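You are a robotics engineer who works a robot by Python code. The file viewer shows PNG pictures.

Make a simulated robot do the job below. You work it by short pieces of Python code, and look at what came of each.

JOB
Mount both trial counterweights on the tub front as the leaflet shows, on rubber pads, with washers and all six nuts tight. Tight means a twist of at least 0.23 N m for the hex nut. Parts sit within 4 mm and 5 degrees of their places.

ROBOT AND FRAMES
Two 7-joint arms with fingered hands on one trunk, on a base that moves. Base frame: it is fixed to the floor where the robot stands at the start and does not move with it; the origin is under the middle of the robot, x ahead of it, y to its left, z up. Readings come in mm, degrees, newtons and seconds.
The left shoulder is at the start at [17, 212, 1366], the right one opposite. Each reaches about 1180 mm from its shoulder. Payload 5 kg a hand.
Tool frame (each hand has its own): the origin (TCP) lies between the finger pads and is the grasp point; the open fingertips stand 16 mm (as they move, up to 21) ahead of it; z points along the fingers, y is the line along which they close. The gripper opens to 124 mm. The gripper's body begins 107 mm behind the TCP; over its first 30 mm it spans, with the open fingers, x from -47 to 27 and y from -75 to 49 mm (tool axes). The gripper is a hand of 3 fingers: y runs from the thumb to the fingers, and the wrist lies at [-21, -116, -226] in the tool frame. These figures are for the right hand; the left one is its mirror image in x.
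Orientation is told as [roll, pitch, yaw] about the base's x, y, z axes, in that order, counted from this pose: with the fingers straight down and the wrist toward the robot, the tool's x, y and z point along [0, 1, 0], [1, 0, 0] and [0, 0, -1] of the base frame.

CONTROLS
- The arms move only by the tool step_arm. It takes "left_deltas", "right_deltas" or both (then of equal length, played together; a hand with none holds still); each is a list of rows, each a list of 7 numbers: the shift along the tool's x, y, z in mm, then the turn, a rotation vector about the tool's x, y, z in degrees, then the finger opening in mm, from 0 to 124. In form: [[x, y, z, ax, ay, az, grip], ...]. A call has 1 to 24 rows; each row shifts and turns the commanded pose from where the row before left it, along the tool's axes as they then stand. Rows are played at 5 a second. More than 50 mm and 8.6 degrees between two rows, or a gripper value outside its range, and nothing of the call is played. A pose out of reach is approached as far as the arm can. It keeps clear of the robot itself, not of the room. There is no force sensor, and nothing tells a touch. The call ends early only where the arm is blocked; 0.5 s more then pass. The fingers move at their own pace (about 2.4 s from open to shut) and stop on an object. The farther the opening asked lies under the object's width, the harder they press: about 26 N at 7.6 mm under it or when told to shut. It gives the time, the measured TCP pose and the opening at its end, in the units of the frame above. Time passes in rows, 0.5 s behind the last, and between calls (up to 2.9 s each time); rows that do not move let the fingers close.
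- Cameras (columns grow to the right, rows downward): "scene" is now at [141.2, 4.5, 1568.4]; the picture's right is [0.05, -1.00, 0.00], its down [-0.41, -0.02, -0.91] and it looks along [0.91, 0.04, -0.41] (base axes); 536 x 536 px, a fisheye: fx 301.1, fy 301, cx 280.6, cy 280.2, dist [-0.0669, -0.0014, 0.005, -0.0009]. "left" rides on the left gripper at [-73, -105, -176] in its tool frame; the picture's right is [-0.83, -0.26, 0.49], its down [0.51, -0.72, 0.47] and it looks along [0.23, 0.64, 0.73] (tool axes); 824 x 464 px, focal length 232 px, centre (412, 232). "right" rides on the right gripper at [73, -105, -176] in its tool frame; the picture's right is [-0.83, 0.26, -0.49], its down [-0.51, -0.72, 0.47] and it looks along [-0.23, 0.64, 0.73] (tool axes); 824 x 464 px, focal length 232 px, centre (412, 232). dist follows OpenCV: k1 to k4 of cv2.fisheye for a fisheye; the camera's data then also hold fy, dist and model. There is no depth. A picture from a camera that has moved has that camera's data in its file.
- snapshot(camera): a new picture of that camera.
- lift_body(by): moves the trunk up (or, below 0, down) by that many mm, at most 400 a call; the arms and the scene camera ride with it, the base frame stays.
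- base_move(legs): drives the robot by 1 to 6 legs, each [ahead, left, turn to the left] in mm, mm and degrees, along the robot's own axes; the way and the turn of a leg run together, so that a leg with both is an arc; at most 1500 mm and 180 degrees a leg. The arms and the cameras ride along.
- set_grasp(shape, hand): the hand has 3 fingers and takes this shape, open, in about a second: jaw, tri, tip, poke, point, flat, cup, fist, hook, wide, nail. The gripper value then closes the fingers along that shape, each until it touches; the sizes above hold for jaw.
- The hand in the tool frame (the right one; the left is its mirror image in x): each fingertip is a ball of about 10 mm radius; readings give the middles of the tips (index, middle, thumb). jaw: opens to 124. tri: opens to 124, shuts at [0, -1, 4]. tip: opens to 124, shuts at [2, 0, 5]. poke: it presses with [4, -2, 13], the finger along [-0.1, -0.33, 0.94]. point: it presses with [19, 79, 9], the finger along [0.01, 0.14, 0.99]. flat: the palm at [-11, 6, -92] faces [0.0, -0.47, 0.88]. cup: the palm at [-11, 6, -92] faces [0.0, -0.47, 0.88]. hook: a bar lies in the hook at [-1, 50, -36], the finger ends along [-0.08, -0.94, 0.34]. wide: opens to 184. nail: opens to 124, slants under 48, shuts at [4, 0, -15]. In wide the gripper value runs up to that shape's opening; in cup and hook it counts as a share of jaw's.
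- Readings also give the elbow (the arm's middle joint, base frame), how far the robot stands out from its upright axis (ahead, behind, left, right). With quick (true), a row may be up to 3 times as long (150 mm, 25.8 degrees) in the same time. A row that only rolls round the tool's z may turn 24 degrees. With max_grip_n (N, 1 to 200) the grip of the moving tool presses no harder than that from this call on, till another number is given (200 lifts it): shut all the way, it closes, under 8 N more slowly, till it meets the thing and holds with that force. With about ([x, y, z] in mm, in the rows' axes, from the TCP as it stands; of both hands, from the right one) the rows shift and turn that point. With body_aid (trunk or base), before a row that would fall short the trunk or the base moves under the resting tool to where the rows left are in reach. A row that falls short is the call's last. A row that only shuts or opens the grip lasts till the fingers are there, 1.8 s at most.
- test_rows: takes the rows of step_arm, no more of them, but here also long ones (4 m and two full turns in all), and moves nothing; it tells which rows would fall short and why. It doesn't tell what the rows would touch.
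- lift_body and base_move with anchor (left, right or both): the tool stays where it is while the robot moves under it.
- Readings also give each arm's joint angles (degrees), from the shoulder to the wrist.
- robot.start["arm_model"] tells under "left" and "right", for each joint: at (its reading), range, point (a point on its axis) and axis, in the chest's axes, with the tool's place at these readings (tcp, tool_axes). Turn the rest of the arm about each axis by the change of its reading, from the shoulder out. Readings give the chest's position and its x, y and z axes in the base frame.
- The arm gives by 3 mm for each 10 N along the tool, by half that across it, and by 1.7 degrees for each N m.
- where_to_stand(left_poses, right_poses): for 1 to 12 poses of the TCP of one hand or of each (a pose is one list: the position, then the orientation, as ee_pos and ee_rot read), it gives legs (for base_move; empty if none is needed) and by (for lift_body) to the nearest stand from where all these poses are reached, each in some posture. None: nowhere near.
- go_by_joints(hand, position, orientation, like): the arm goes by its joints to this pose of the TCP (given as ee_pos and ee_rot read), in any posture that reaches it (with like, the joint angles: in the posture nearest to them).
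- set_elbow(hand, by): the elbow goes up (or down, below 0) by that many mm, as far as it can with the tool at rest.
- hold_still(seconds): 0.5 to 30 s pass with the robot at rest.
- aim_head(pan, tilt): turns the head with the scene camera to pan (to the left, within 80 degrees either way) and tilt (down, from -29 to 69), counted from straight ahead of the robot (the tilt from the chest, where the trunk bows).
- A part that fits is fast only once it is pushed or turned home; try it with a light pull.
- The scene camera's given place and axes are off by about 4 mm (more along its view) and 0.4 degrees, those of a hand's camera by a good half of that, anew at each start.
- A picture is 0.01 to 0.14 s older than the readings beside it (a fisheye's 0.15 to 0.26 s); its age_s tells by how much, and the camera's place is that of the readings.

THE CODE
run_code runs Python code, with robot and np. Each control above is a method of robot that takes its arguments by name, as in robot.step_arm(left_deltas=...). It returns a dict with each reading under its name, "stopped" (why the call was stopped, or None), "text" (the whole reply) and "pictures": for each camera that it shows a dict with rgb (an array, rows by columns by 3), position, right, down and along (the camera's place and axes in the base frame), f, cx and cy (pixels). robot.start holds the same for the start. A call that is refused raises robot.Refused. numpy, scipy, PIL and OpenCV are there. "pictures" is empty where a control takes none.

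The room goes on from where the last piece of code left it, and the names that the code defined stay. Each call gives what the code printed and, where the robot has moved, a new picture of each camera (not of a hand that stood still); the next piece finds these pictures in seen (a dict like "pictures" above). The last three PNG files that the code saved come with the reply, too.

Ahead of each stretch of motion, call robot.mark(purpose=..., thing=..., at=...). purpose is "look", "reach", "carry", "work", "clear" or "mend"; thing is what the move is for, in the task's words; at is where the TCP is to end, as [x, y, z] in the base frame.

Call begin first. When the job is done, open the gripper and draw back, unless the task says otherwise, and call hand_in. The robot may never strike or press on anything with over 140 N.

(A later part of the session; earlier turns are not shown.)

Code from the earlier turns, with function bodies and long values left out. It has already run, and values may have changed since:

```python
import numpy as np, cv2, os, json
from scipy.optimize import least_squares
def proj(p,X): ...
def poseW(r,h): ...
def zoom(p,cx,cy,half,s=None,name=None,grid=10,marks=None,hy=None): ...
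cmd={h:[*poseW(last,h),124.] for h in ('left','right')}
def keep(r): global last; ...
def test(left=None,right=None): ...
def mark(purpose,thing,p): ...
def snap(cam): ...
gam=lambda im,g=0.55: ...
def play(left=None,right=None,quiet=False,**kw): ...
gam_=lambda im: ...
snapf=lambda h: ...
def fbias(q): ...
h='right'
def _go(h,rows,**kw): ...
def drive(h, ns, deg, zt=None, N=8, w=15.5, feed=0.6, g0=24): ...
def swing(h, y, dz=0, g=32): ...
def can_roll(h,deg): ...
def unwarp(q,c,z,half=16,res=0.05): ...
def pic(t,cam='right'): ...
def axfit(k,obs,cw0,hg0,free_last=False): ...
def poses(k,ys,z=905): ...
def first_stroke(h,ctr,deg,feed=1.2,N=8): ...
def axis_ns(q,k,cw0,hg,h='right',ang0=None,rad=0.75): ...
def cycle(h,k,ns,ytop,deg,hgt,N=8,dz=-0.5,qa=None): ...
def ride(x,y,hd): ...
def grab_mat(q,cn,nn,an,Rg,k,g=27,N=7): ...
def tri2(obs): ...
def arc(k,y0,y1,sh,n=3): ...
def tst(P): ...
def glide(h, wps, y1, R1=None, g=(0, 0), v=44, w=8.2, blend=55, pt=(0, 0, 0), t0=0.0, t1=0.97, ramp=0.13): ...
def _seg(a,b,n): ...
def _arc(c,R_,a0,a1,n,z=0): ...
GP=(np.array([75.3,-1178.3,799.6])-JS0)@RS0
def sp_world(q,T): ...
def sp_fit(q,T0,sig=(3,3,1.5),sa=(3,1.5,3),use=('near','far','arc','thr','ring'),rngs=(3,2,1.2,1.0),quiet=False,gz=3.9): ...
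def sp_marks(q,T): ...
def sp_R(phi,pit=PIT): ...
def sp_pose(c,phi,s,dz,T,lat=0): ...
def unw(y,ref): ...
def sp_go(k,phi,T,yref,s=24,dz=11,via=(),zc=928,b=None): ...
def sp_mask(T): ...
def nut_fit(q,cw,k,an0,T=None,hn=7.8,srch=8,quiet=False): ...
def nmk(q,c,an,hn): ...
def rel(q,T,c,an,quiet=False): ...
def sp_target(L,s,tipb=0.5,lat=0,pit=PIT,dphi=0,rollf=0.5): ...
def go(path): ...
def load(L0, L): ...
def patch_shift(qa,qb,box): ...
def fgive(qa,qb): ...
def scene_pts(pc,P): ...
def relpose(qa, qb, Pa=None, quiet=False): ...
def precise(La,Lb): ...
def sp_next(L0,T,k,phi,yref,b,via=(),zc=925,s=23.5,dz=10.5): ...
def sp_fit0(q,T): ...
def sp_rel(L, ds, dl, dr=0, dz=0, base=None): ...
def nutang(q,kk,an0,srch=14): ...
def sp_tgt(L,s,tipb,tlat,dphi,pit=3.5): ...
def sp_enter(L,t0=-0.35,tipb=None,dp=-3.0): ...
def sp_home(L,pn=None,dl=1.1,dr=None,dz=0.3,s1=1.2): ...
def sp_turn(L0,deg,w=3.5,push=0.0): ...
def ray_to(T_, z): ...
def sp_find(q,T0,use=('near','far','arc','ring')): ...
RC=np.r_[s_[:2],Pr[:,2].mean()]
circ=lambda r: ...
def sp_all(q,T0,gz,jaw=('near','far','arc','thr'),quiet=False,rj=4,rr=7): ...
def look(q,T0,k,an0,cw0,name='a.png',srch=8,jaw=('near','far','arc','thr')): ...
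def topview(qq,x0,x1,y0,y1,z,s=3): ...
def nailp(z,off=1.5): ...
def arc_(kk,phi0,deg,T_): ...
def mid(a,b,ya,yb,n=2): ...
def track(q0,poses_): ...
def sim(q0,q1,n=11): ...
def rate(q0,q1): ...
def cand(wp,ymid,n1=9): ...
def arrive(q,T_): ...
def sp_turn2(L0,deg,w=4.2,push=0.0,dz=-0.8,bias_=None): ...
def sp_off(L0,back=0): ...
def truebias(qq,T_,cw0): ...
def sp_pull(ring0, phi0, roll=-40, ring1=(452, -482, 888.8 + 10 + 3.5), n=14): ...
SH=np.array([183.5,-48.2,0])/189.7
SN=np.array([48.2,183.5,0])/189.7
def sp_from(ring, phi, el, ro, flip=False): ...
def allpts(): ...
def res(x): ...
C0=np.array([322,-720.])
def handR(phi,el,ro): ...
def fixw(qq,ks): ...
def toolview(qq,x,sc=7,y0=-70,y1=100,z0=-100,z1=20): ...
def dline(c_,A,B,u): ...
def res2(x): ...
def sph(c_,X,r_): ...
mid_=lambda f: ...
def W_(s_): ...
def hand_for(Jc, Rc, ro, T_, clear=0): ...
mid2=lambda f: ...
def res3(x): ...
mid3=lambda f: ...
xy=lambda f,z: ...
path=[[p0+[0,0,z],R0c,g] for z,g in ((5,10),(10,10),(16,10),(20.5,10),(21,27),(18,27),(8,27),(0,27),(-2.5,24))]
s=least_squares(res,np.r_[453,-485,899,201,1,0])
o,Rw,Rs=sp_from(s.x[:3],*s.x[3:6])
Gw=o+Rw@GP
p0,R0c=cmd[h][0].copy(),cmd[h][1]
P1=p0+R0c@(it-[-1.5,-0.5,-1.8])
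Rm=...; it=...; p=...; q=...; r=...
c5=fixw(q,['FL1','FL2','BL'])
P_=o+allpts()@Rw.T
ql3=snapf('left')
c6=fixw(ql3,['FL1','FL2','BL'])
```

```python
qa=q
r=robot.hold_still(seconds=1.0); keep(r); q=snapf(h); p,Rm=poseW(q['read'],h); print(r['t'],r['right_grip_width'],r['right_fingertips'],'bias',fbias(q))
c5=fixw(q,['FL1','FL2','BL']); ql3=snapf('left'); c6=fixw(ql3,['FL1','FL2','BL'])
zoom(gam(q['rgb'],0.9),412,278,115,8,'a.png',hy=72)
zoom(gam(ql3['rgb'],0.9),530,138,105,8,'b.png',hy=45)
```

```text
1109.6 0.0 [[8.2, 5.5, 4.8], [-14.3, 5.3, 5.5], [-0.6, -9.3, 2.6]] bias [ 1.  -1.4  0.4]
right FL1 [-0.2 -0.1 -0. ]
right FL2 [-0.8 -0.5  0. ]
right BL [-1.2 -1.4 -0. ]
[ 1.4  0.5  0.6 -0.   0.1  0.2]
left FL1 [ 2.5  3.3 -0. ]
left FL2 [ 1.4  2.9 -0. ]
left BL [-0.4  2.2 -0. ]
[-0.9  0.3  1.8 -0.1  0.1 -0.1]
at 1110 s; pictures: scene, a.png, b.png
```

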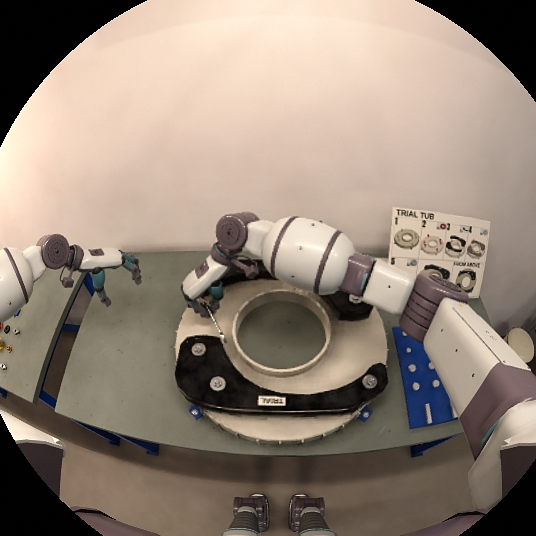

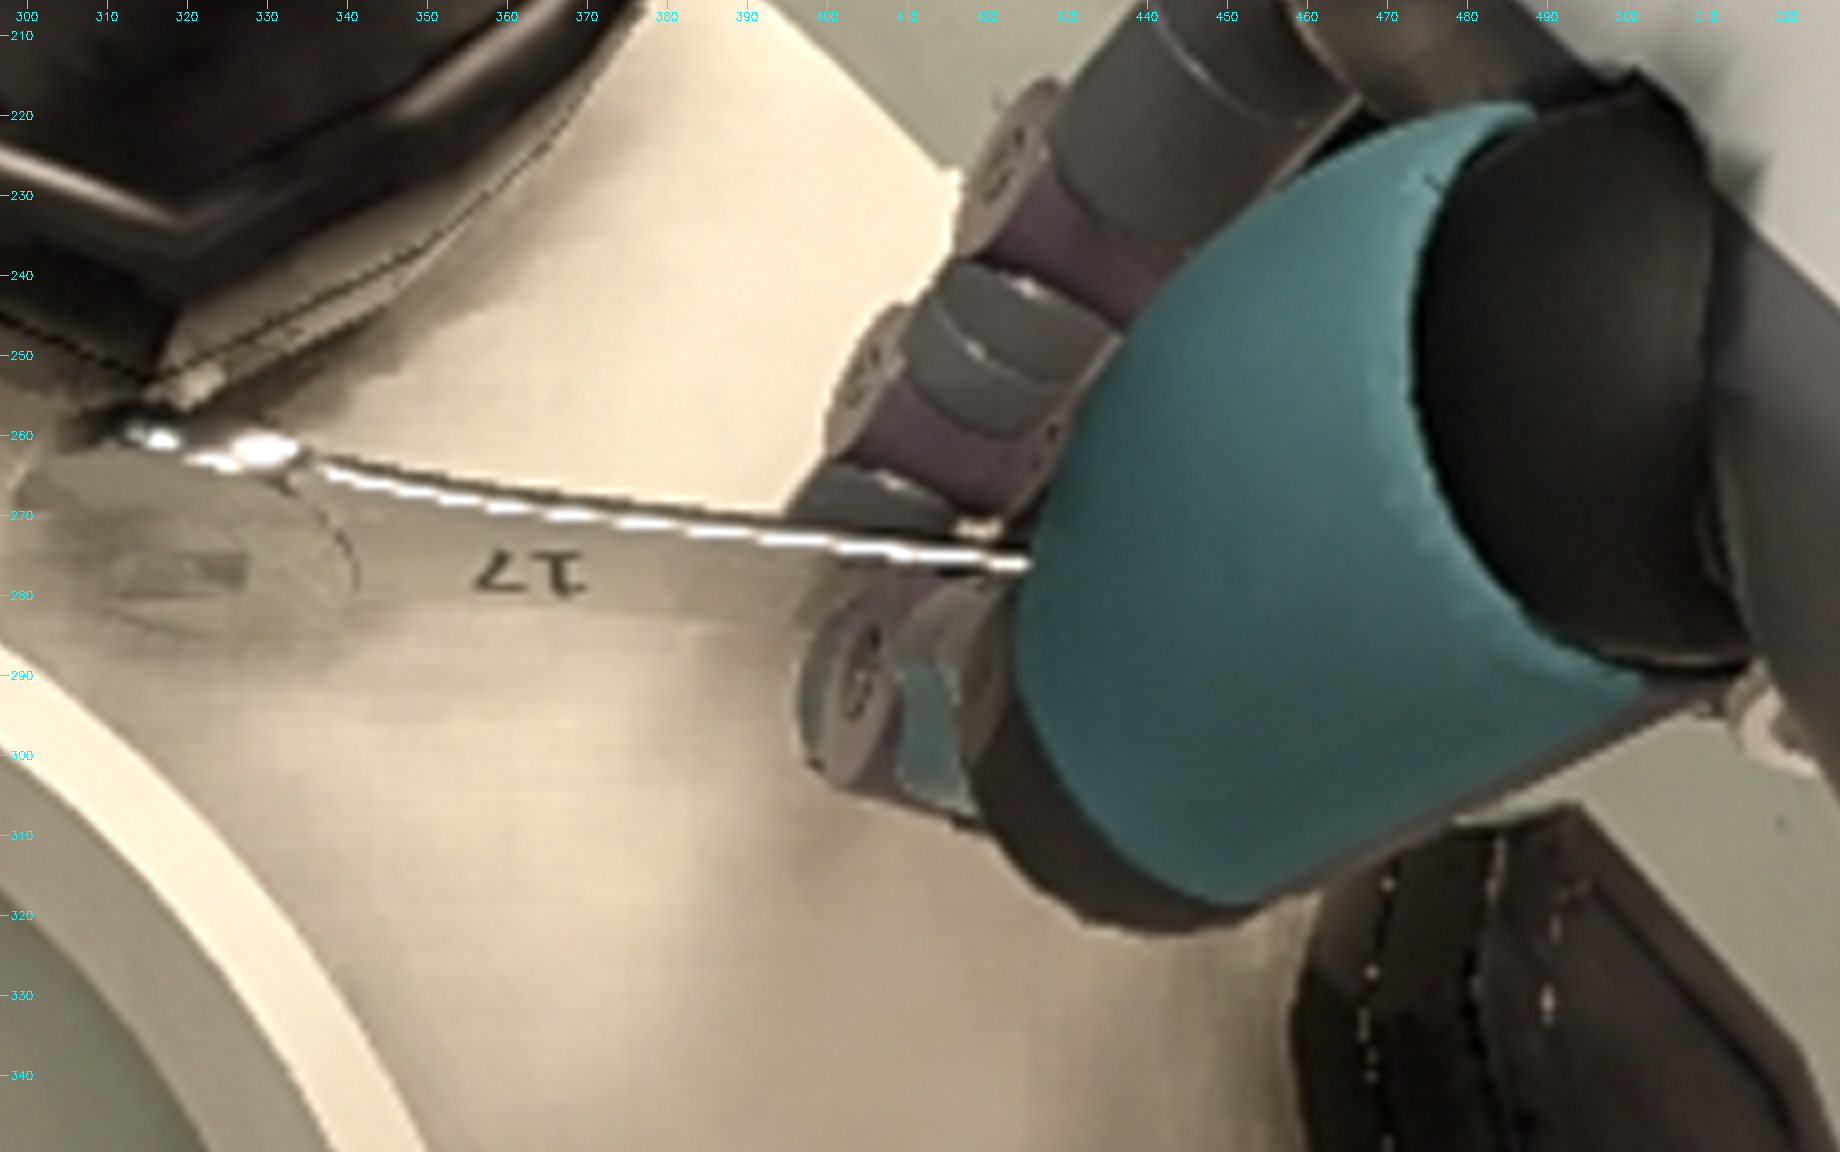

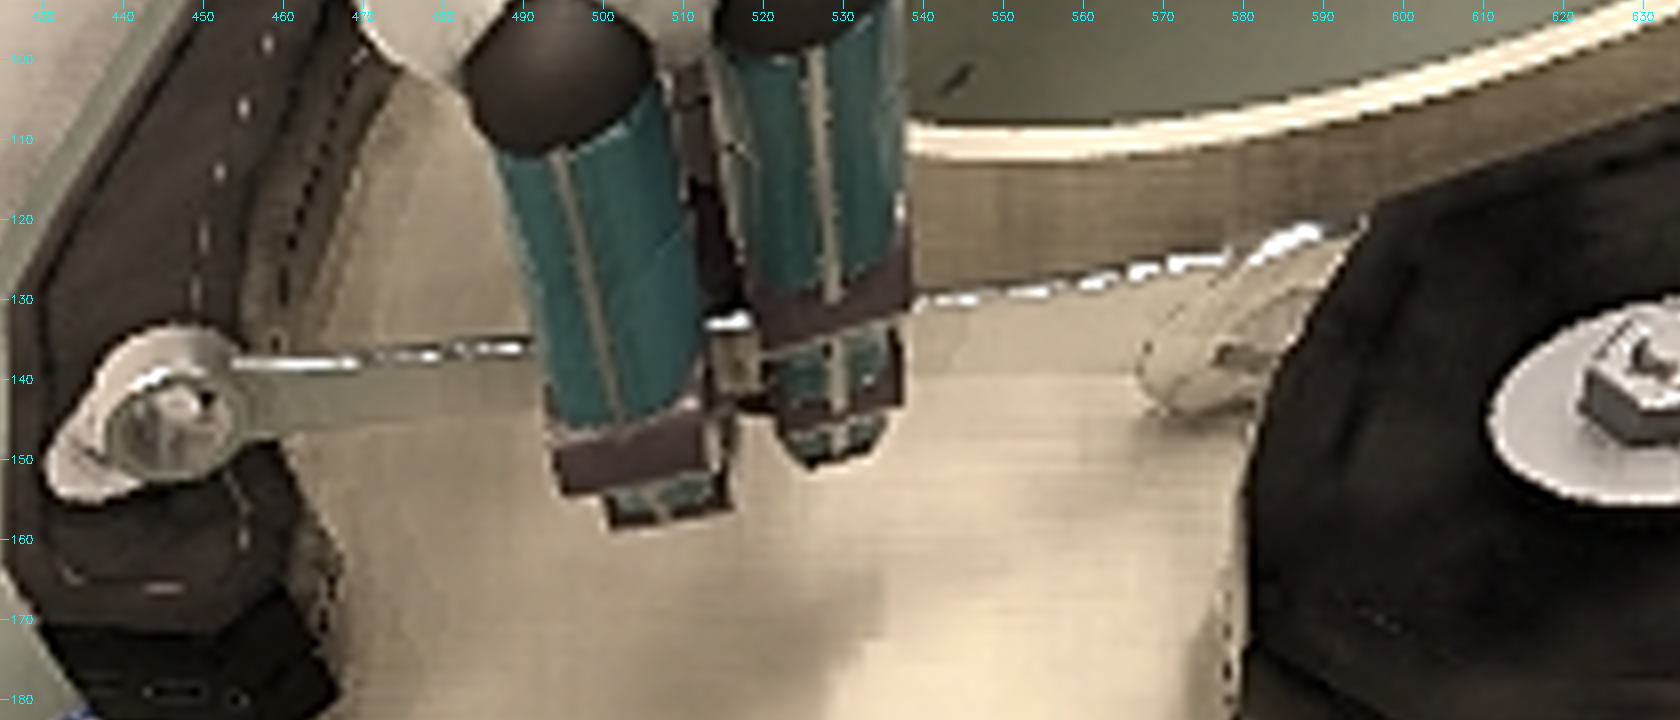

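```python
obs=[(c6,[-183.5,48.2,-8.5],(446,145.8)),(c6,[12.9,-8.8,-6.9],(595.3,120.5)),(c5,[12.9,-8.8,0],(304,261.5)),(c5,[-4.9,8.8,0],(327,279.5))]
def res3(x):
    o,Rw,_=sp_from(x[:3],*x[3:6]); e=[proj(c_,o+Rw@np.array(P,float))-u_ for c_,P,u_ in obs]
    def L(sg,z,a=50,b=175): return o+Rw@(-SH*a+SN*sg*W_(a)+[0,0,z]),o+Rw@(-SH*b+SN*sg*W_(b)+[0,0,z])
    e.append([dline(c5,*L(-1,-1.5),(362,269.2)),dline(c5,*L(-1,-1.5),(424,276)),dline(c5,*L(1,-0.8),(362,282)),dline(c5,*L(1,-0.8),(397,283.7)),dline(c6,*L(-1,-5),(456,138)),dline(c6,*L(-1,-5),(542,130.3)),dline(c6,*L(1,-6),(462,147)),dline(c6,*L(1,-6),(542,140))])
    return np.concatenate(e)
s=least_squares(res3,np.r_[450,-486,920,201,20,-80]); print(s.x,s.fun.round(1).tolist())
o,Rw,Rs=sp_from(s.x[:3],*s.x[3:6]); Gw=o+Rw@GP; print('jaw',o,'GP',Gw,'in tool',Rm.T@(Gw-p),(Rm.T@Rs).round(2).tolist())
P_=o+allpts()@Rw.T
zoom(gam(q['rgb'],1.1),412,278,115,8,'a.png',hy=72,marks=proj(c5,P_))
zoom(gam(ql3['rgb'],1.1),530,138,105,8,'b.png',hy=45,marks=proj(c6,P_))
qs=snap('scene'); zoom(gam_(qs['rgb']),212,318,45,12,'c.png',hy=45,marks=proj(qs,P_))
```

```text
[ 439.8 -472.9  940.6  214.2   22.2  -77.7] [-3.6, 0.9, 3.1, 3.8, -2.7, 3.5, 2.3, -2.5, 1.7, -0.3, 0.2, -1.6, 2.1, -2.5, -1.1, -1.9]
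jaw [ 293.8 -570.5  868.6] GP [ 357.8 -522.9  901.3] in tool [ -4.1  -0.5 -11.4] [[0.9, -0.41, -0.15], [-0.21, -0.11, -0.97], [0.38, 0.91, -0.19]]
at 1110 s; pictures: a.png, b.png, c.png
```

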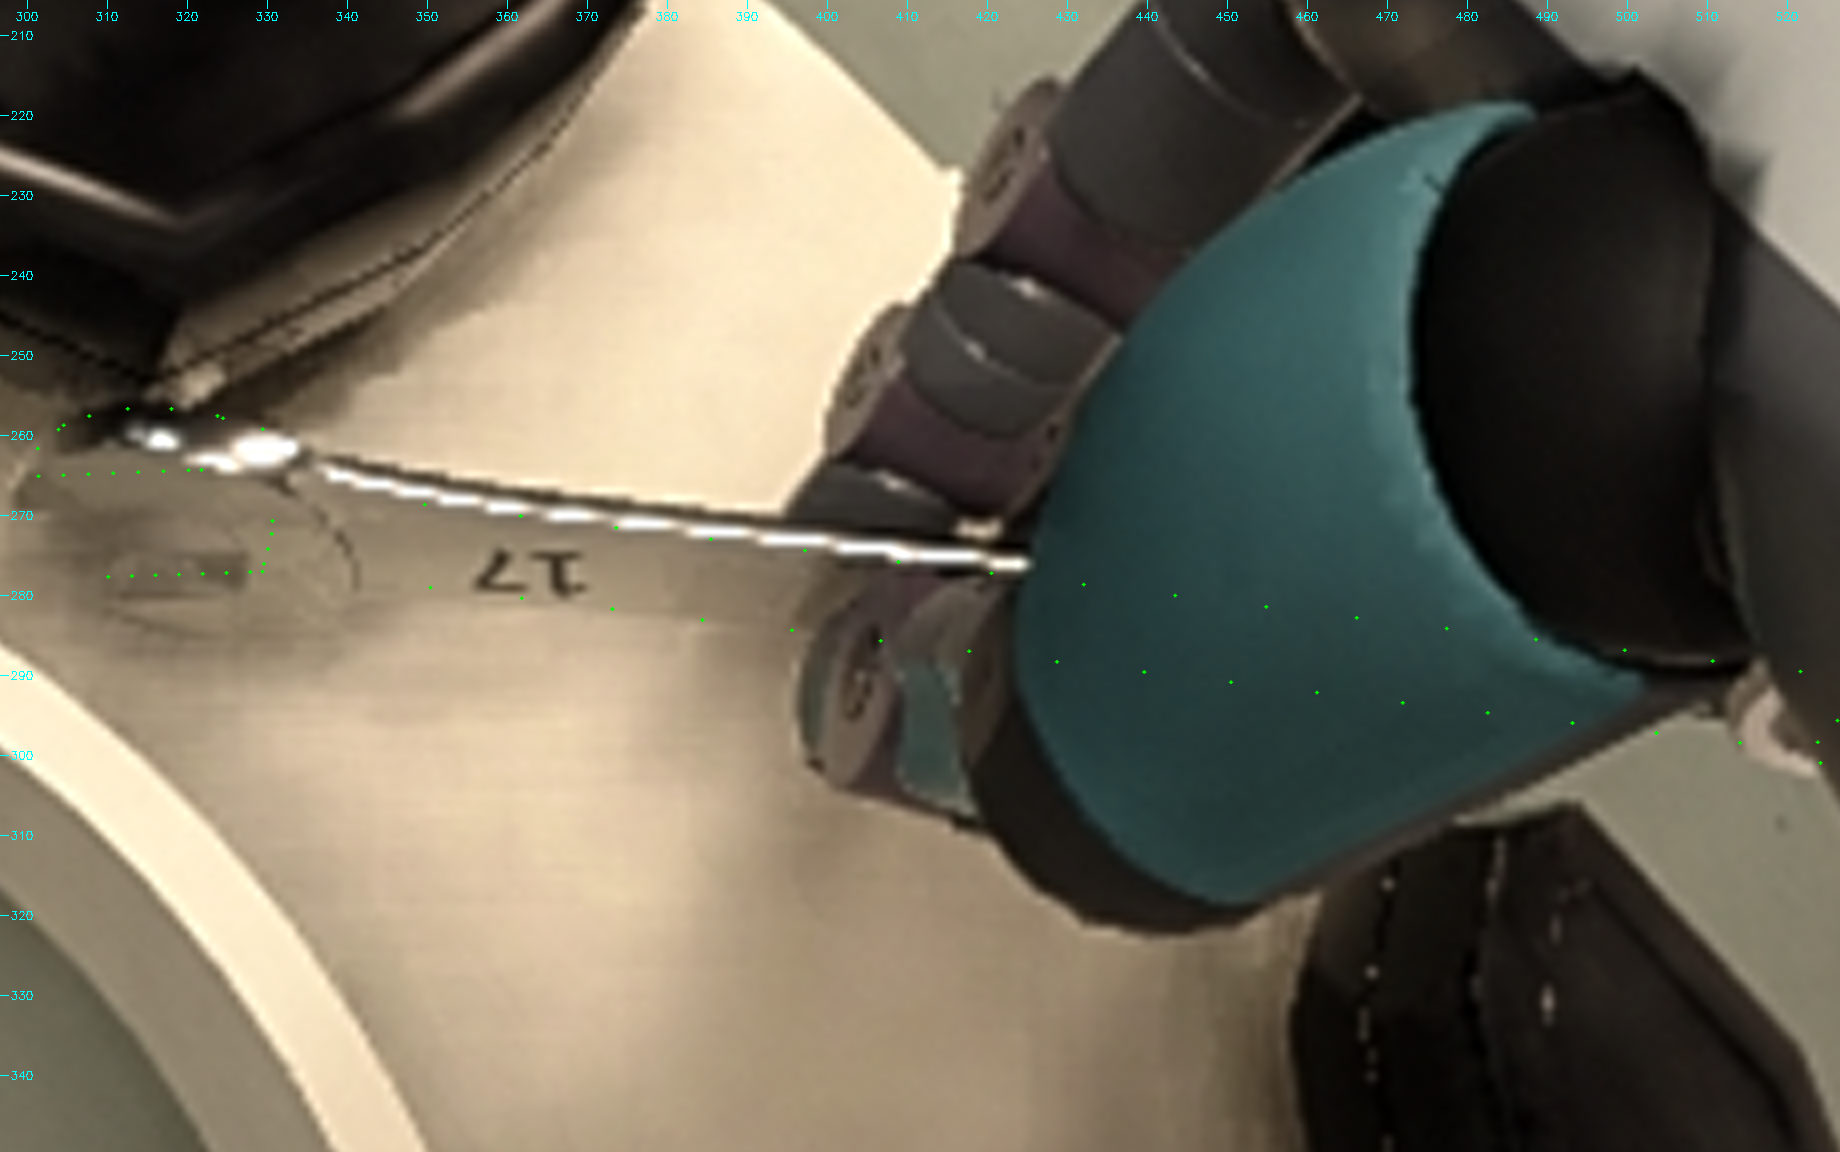

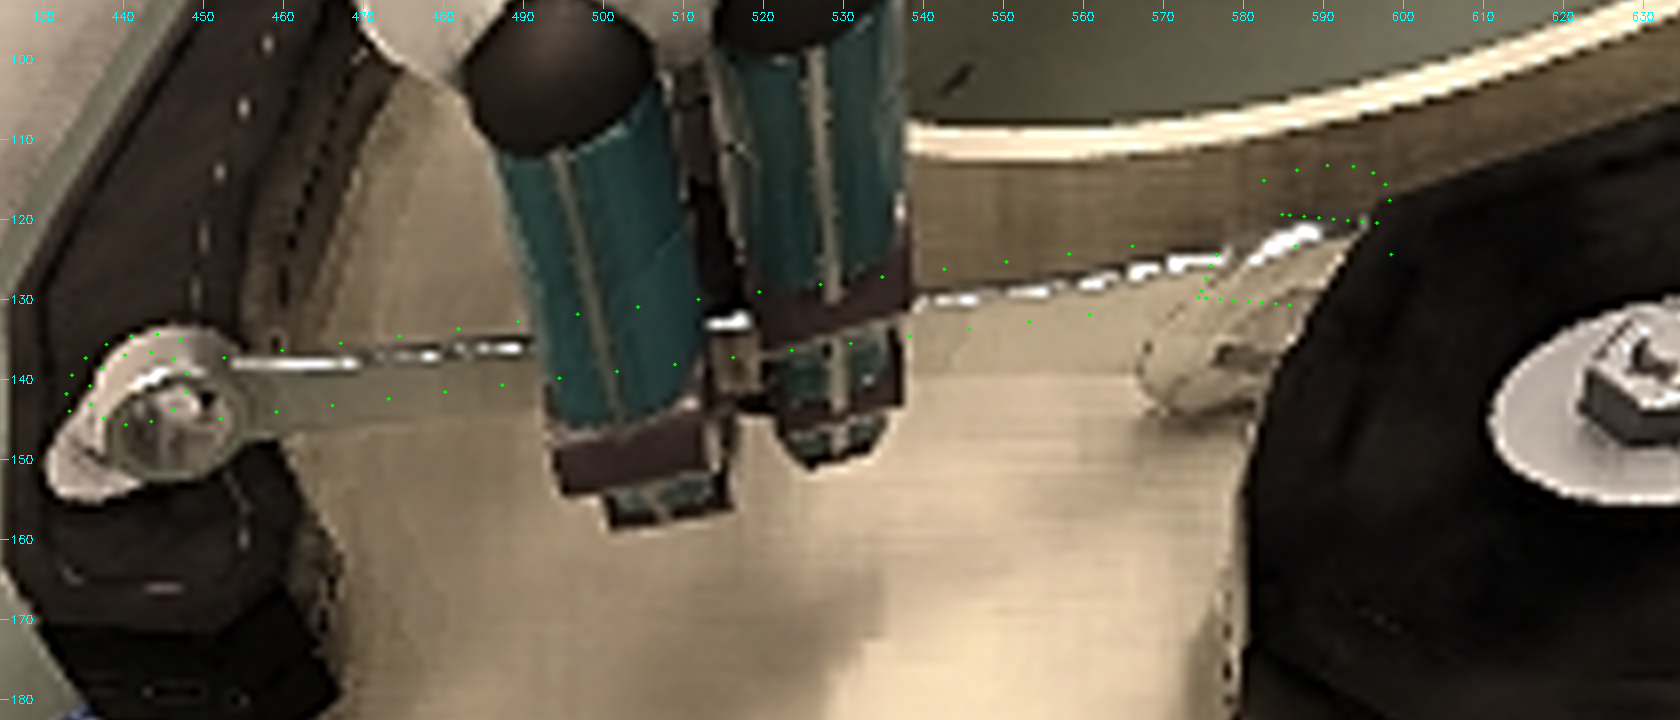

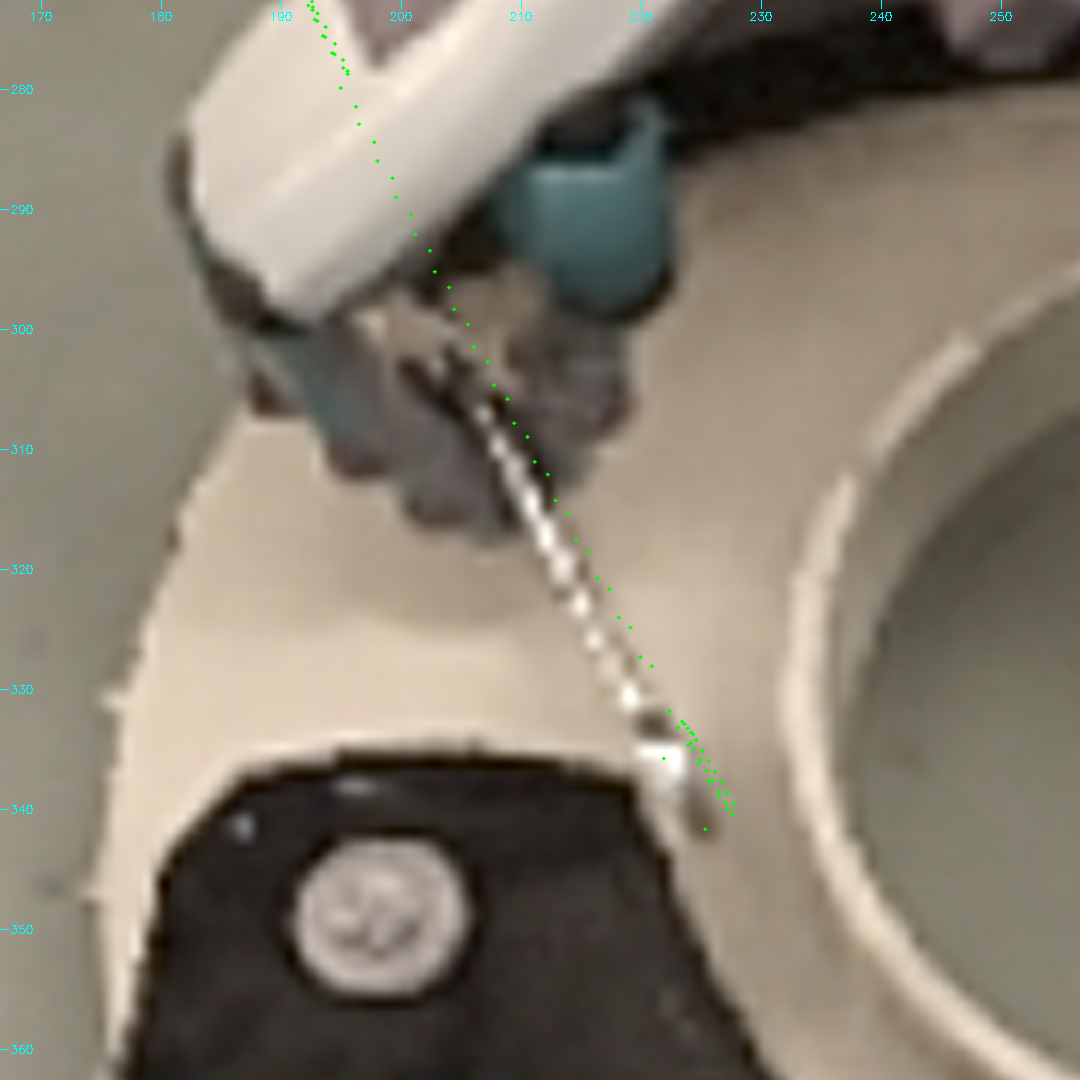

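```python
obs=[(c6,[-183.5,48.2,-8.5],(446,145.8)),(c6,[-4.9,8.8,-6.9],(577,138.3)),(c5,[12.9,8.8,0],(310.5,280)),(c5,[-4.9,8.8,0],(327.3,279))]
s=least_squares(res3,np.r_[440,-476,930,212,22,-80]); print(s.x,s.fun.round(1).tolist())
o,Rw,Rs=sp_from(s.x[:3],*s.x[3:6]); Gw=o+Rw@GP; print('jaw',o,'GP',Gw,'in tool',Rm.T@(Gw-p),(Rm.T@Rs).round(2).tolist())
P_=o+allpts()@Rw.T
zoom(gam(q['rgb'],1.3),412,278,115,8,'a.png',hy=42,marks=proj(c5,P_))
zoom(gam(ql3['rgb'],1.3),530,138,105,8,'b.png',hy=35,marks=proj(c6,P_))
for X in np.array(q['read']['right_fingertips']):
    d=Rw.T@(p+Rm@X-o); print('tip: along',round(-d@SH,1),'across',round(d@SN,1),'off the middle plane',round(d[2]+3.4,1))
```

```text
[ 433.1 -472.1  943.1  215.7   25.7  -82.8] [-0.5, -0.6, -0.6, -0.5, -0.9, -0.2, 0.3, -0.3, -0.7, 0.5, 0.2, -0.1, 1.3, -0.2, -1.1, 1.3]
jaw [ 293.5 -570.6  860.6] GP [ 354.4 -522.8  898.4] in tool [-0.9  0.8 -8.4] [[0.87, -0.45, -0.2], [-0.23, -0.0, -0.97], [0.43, 0.89, -0.1]]
tip: along 73.5 across 6.9 off the middle plane -7.6
tip: along 92.8 across 17.6 off the middle plane -2.9
tip: along 78.8 across 8.9 off the middle plane 8.9
at 1110 s; pictures: a.png, b.png
```

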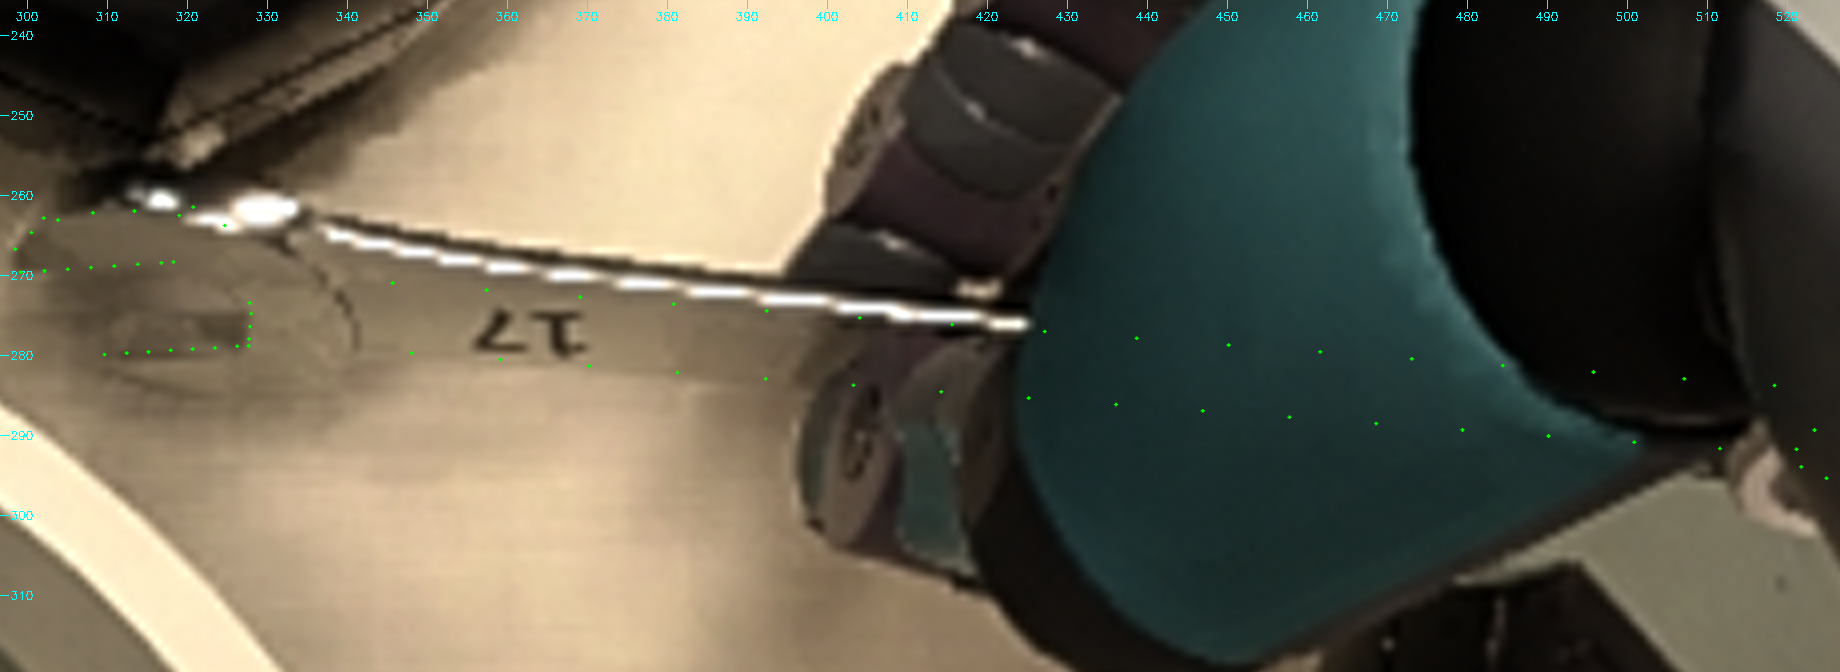

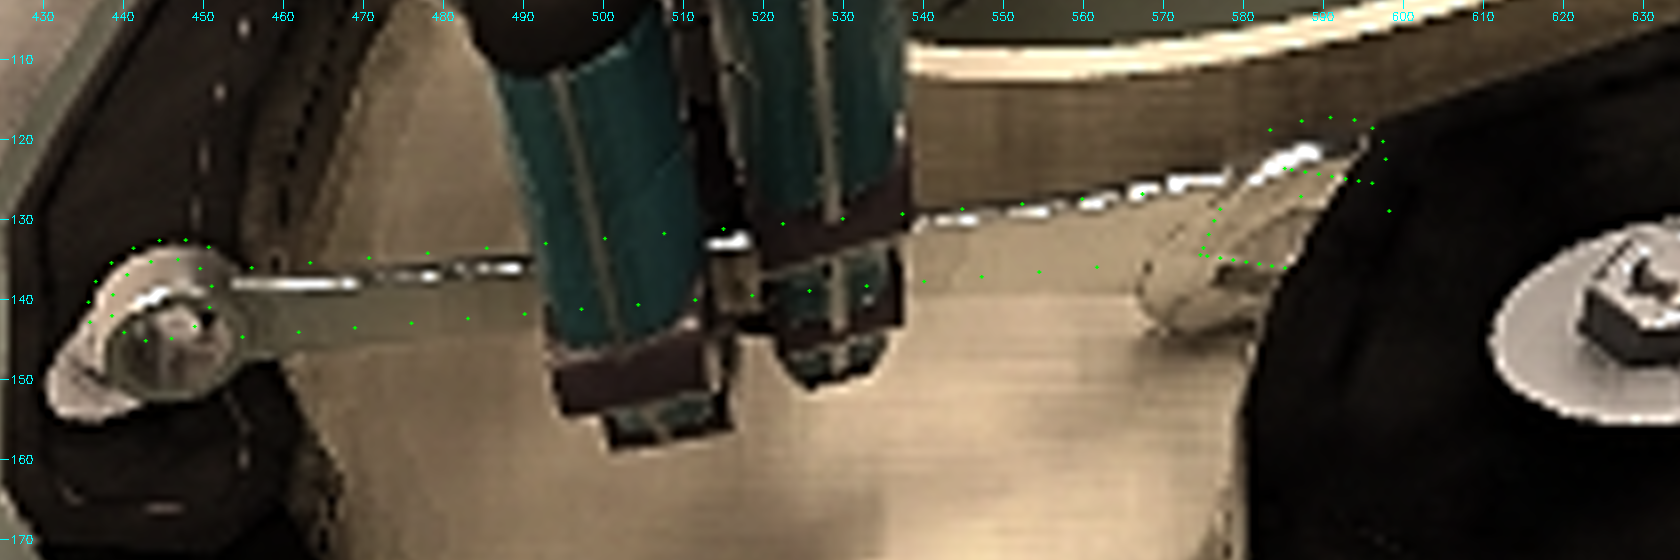

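```python
TE=(Rm.T@(o-p),Rm.T@Rw); ph0,el0,ro0=s.x[3:6]; J0=o+Rw@[-2.2,0,-3.45]; b=fbias(q); dR=Rm.T@cmd[h][1]
def hand_at(J,ph,el,ro,T_):
    _,Rw_,_=sp_from(np.zeros(3),ph,el,ro); o_=J-Rw_@[-2.2,0,-3.45]; Rh_=Rw_@T_[1].T; return o_-Rh_@T_[0],Rh_,o_,Rw_
J1=np.array([301,-565,859.6]); path=[]
for f,g,lift in ((0.12,0.03,1.5),(0.42,0.18,3),(0.75,0.45,3),(0.96,0.72,2),(1,0.92,0.7),(1,1,0)):
    P,Rr,o_,Rw_=hand_at(J0+(J1-J0)*f+[0,0,lift],ph0+(206.3-ph0)*f,el0+(13.0-el0)*g,ro0,TE); path.append([P-b,Rr@dR,0]); print(P.round(1),(o_+Rw_@[-183.5,48.2,-3.5]).round(1))
print(J0); test(right=path)
mark('mend','spanner',path[-1][0])
r=play(right=path,quiet=True,max_grip_n=20); q=snapf(h); p,Rm=poseW(q['read'],h); print(r['t'],r['right_grip_width'],r['right_fingertips'],'bias',fbias(q))
c5=fixw(q,['FL1','FL2','BL']); ql3=snapf('left'); c6=fixw(ql3,['FL1','FL2'])
o,Rw=sp_world(q,TE); P_=o+allpts()@Rw.T
zoom(gam(q['rgb'],1.1),412,278,115,8,'a.png',hy=52,marks=proj(c5,P_))
zoom(gam(ql3['rgb'],1.1),520,148,105,8,'b.png',hy=45,marks=proj(c6,P_))
```

```text
[ 355.9 -524.8  890.7] [ 433.8 -470.1  942.7]
[ 361.  -527.   889.1] [ 442.9 -475.3  937.9]
[ 366.9 -529.3  883.9] [ 453.9 -480.8  926.7]
[ 370.8 -530.8  877.8] [ 461.5 -484.3  914.6]
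[ 371.9 -530.9  872.9] [ 464.3 -484.3  905.2]
[ 372.1 -530.8  870.9] [ 465.  -484.   901.3]
[ 293.  -566.7  861.6]
6 rows: every row is in reach
right fingertips at the last pose, as now bent (base frame): [[1169.0, -265.0, 868.0], [1184.0, -247.0, 863.0], [1187.0, -266.0, 869.0]]
1111.3 0.0 [[8.2, -0.8, 2.5], [-16.4, 3.4, 5.1], [-2.3, -2.1, 0.6]] bias [ 2.  -0.3  0.4]
right FL1 [ 0.6  0.2 -0. ]
right FL2 [ 0.1 -0.  -0. ]
right BL [ 0.6 -0.4 -0. ]
[ 0.4  0.5 -0.  -0.1  0.1  0.1]
left FL1 [ 2.5  3.2 -0. ]
left FL2 [ 1.4  2.7 -0. ]
[-0.6 -0.1  1.2 -0.1  0.1 -0.1]
at 1111 s; pictures: scene, right, a.png, b.png
```

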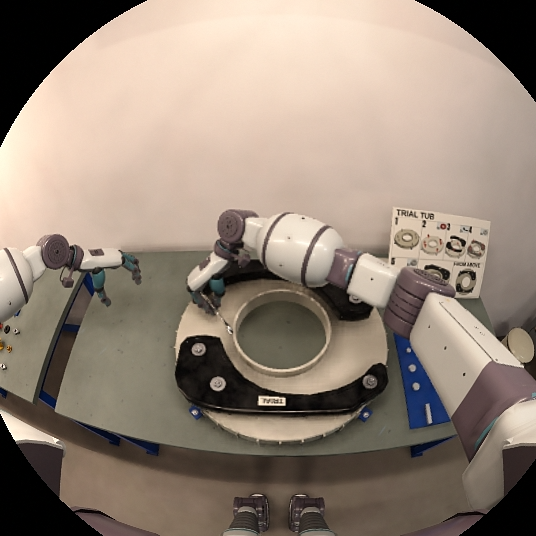

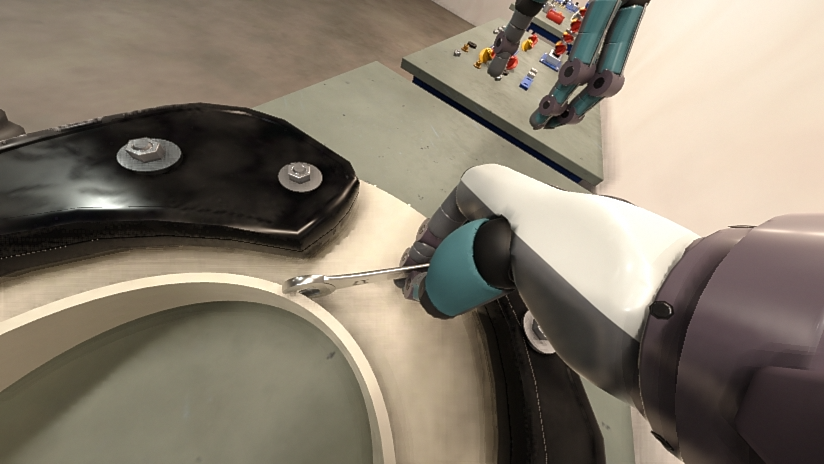

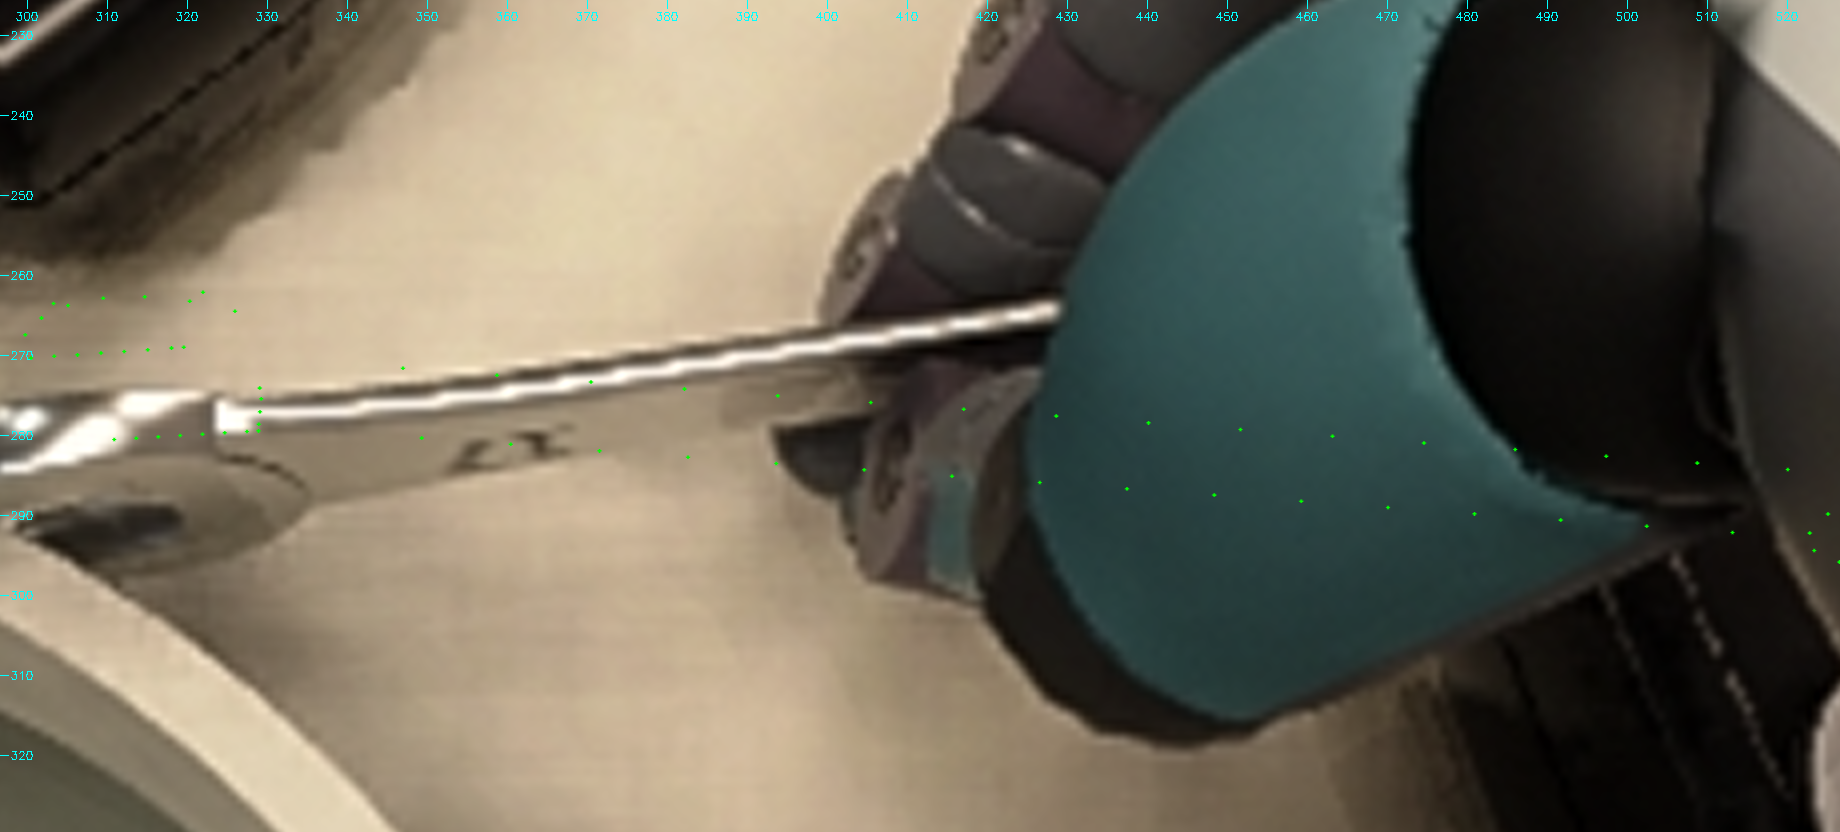

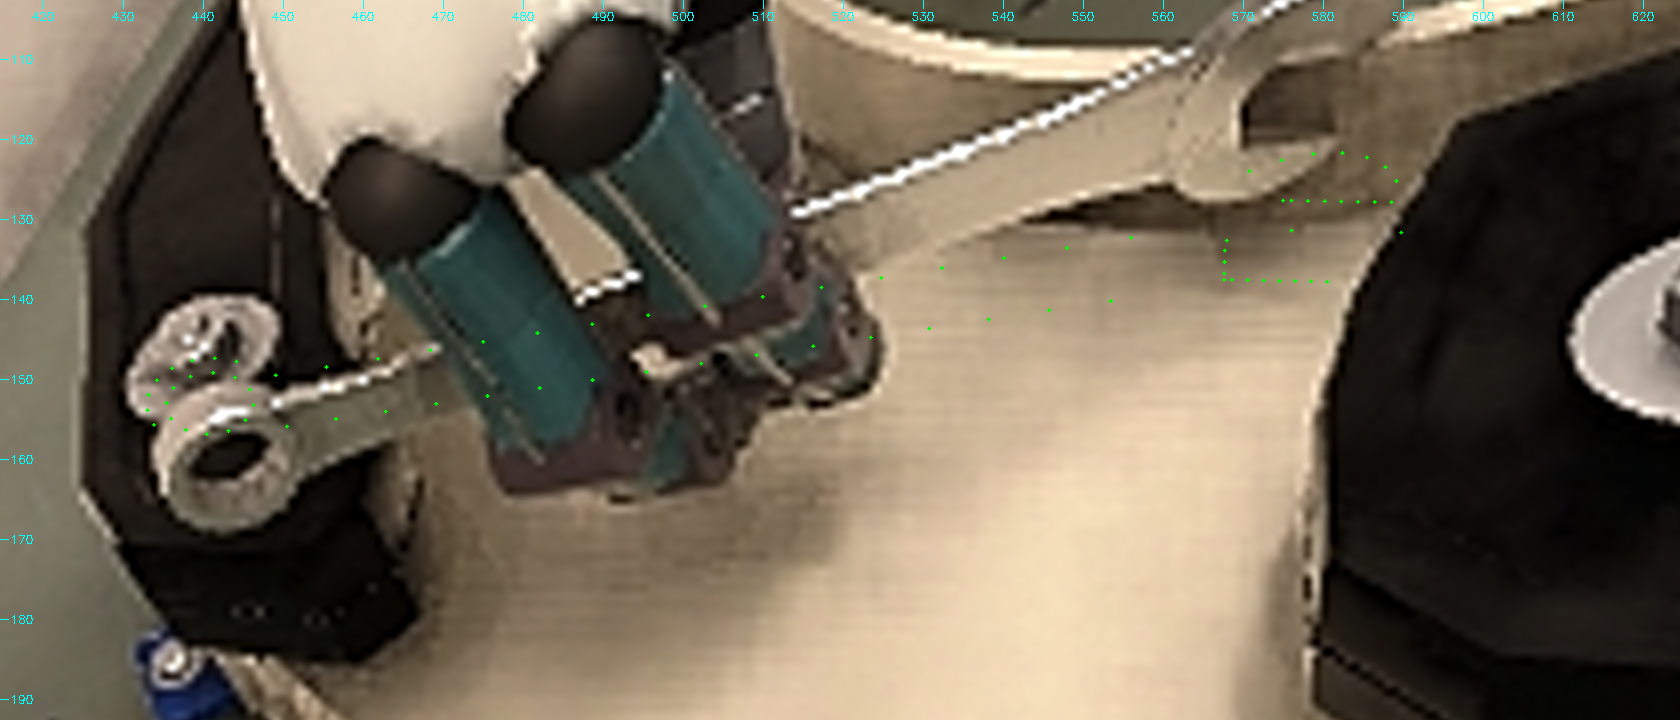

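```python
obs=[(c6,[-183.5,48.2,-8.5],(443.2,161.5)),(c6,[-4.9,8.8,-6.9],(570,121)),(c6,[12.9,8.8,-6.9],(582,120.3)),(c6,[-4.9,-8.8,-6.9],(575.5,110.3)),(c5,[-4.9,8.8,0],(319,292))]
def res3(x):
    o,Rw,_=sp_from(x[:3],*x[3:6]); e=[proj(c_,o+Rw@np.array(P,float))-u_ for c_,P,u_ in obs]
    def L(sg,z,a=50,b=175): return o+Rw@(-SH*a+SN*sg*W_(a)+[0,0,z]),o+Rw@(-SH*b+SN*sg*W_(b)+[0,0,z])
    e.append([dline(c5,*L(-1,-1.5),(360,274.7)),dline(c5,*L(-1,-1.5),(428,264.3)),dline(c5,*L(1,-0.8),(360,284)),dline(c5,*L(1,-0.8),(392,279.3)),dline(c6,*L(-1,-5),(452,152.3)),dline(c6,*L(-1,-5),(515,129)),dline(c6,*L(1,-6),(456,161)),dline(c6,*L(1,-6),(527,136.7))])
    return np.concatenate(e)
s=least_squares(res3,np.r_[460,-480,902,212,8,-80]); print(s.x,s.fun.round(1).tolist())
o,Rw,Rs=sp_from(s.x[:3],*s.x[3:6]); Gw=o+Rw@GP; print('jaw',o,np.linalg.norm(o[:2]-C0),'GP',Gw,'in tool',Rm.T@(Gw-p),(Rm.T@Rs).round(2).tolist())
P_=o+allpts()@Rw.T
zoom(gam(q['rgb'],1.1),390,278,115,8,'a.png',hy=42,marks=proj(c5,P_))
zoom(gam(ql3['rgb'],1.1),520,135,105,8,'b.png',hy=45,marks=proj(c6,P_))
for X in np.array(q['read']['right_fingertips']):
    d=Rw.T@(p+Rm@X-o); print('tip: along',round(-d@SH,1),'across',round(d@SN,1),'off the middle plane',round(d[2]+3.4,1))
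qs=snap('scene'); zoom(gam_(qs['rgb']),212,312,45,12,'c.png',hy=45)
```

```text
[ 447.4 -464.9  916.7  221.9   12.4  -89.4] [-0.4, 0.1, -0.2, 0.7, -0.0, 0.0, 0.9, -1.4, 0.4, -0.2, -0.4, -0.0, -0.7, 0.6, 1.2, 1.0, -1.7, 0.2]
jaw [ 308.4 -587.5  875.8] 133.21577949590534 GP [ 368.8 -529.1  895.2] in tool [  9.1   0.1 -23. ] [[0.78, -0.39, -0.49], [-0.47, 0.16, -0.87], [0.42, 0.91, -0.06]]
tip: along 75.9 across 22.5 off the middle plane -0.2
tip: along 95.9 across 35.1 off the middle plane 8.1
tip: along 84.2 across 24.6 off the middle plane 6.2
at 1111 s; pictures: a.png, b.png, c.png
```

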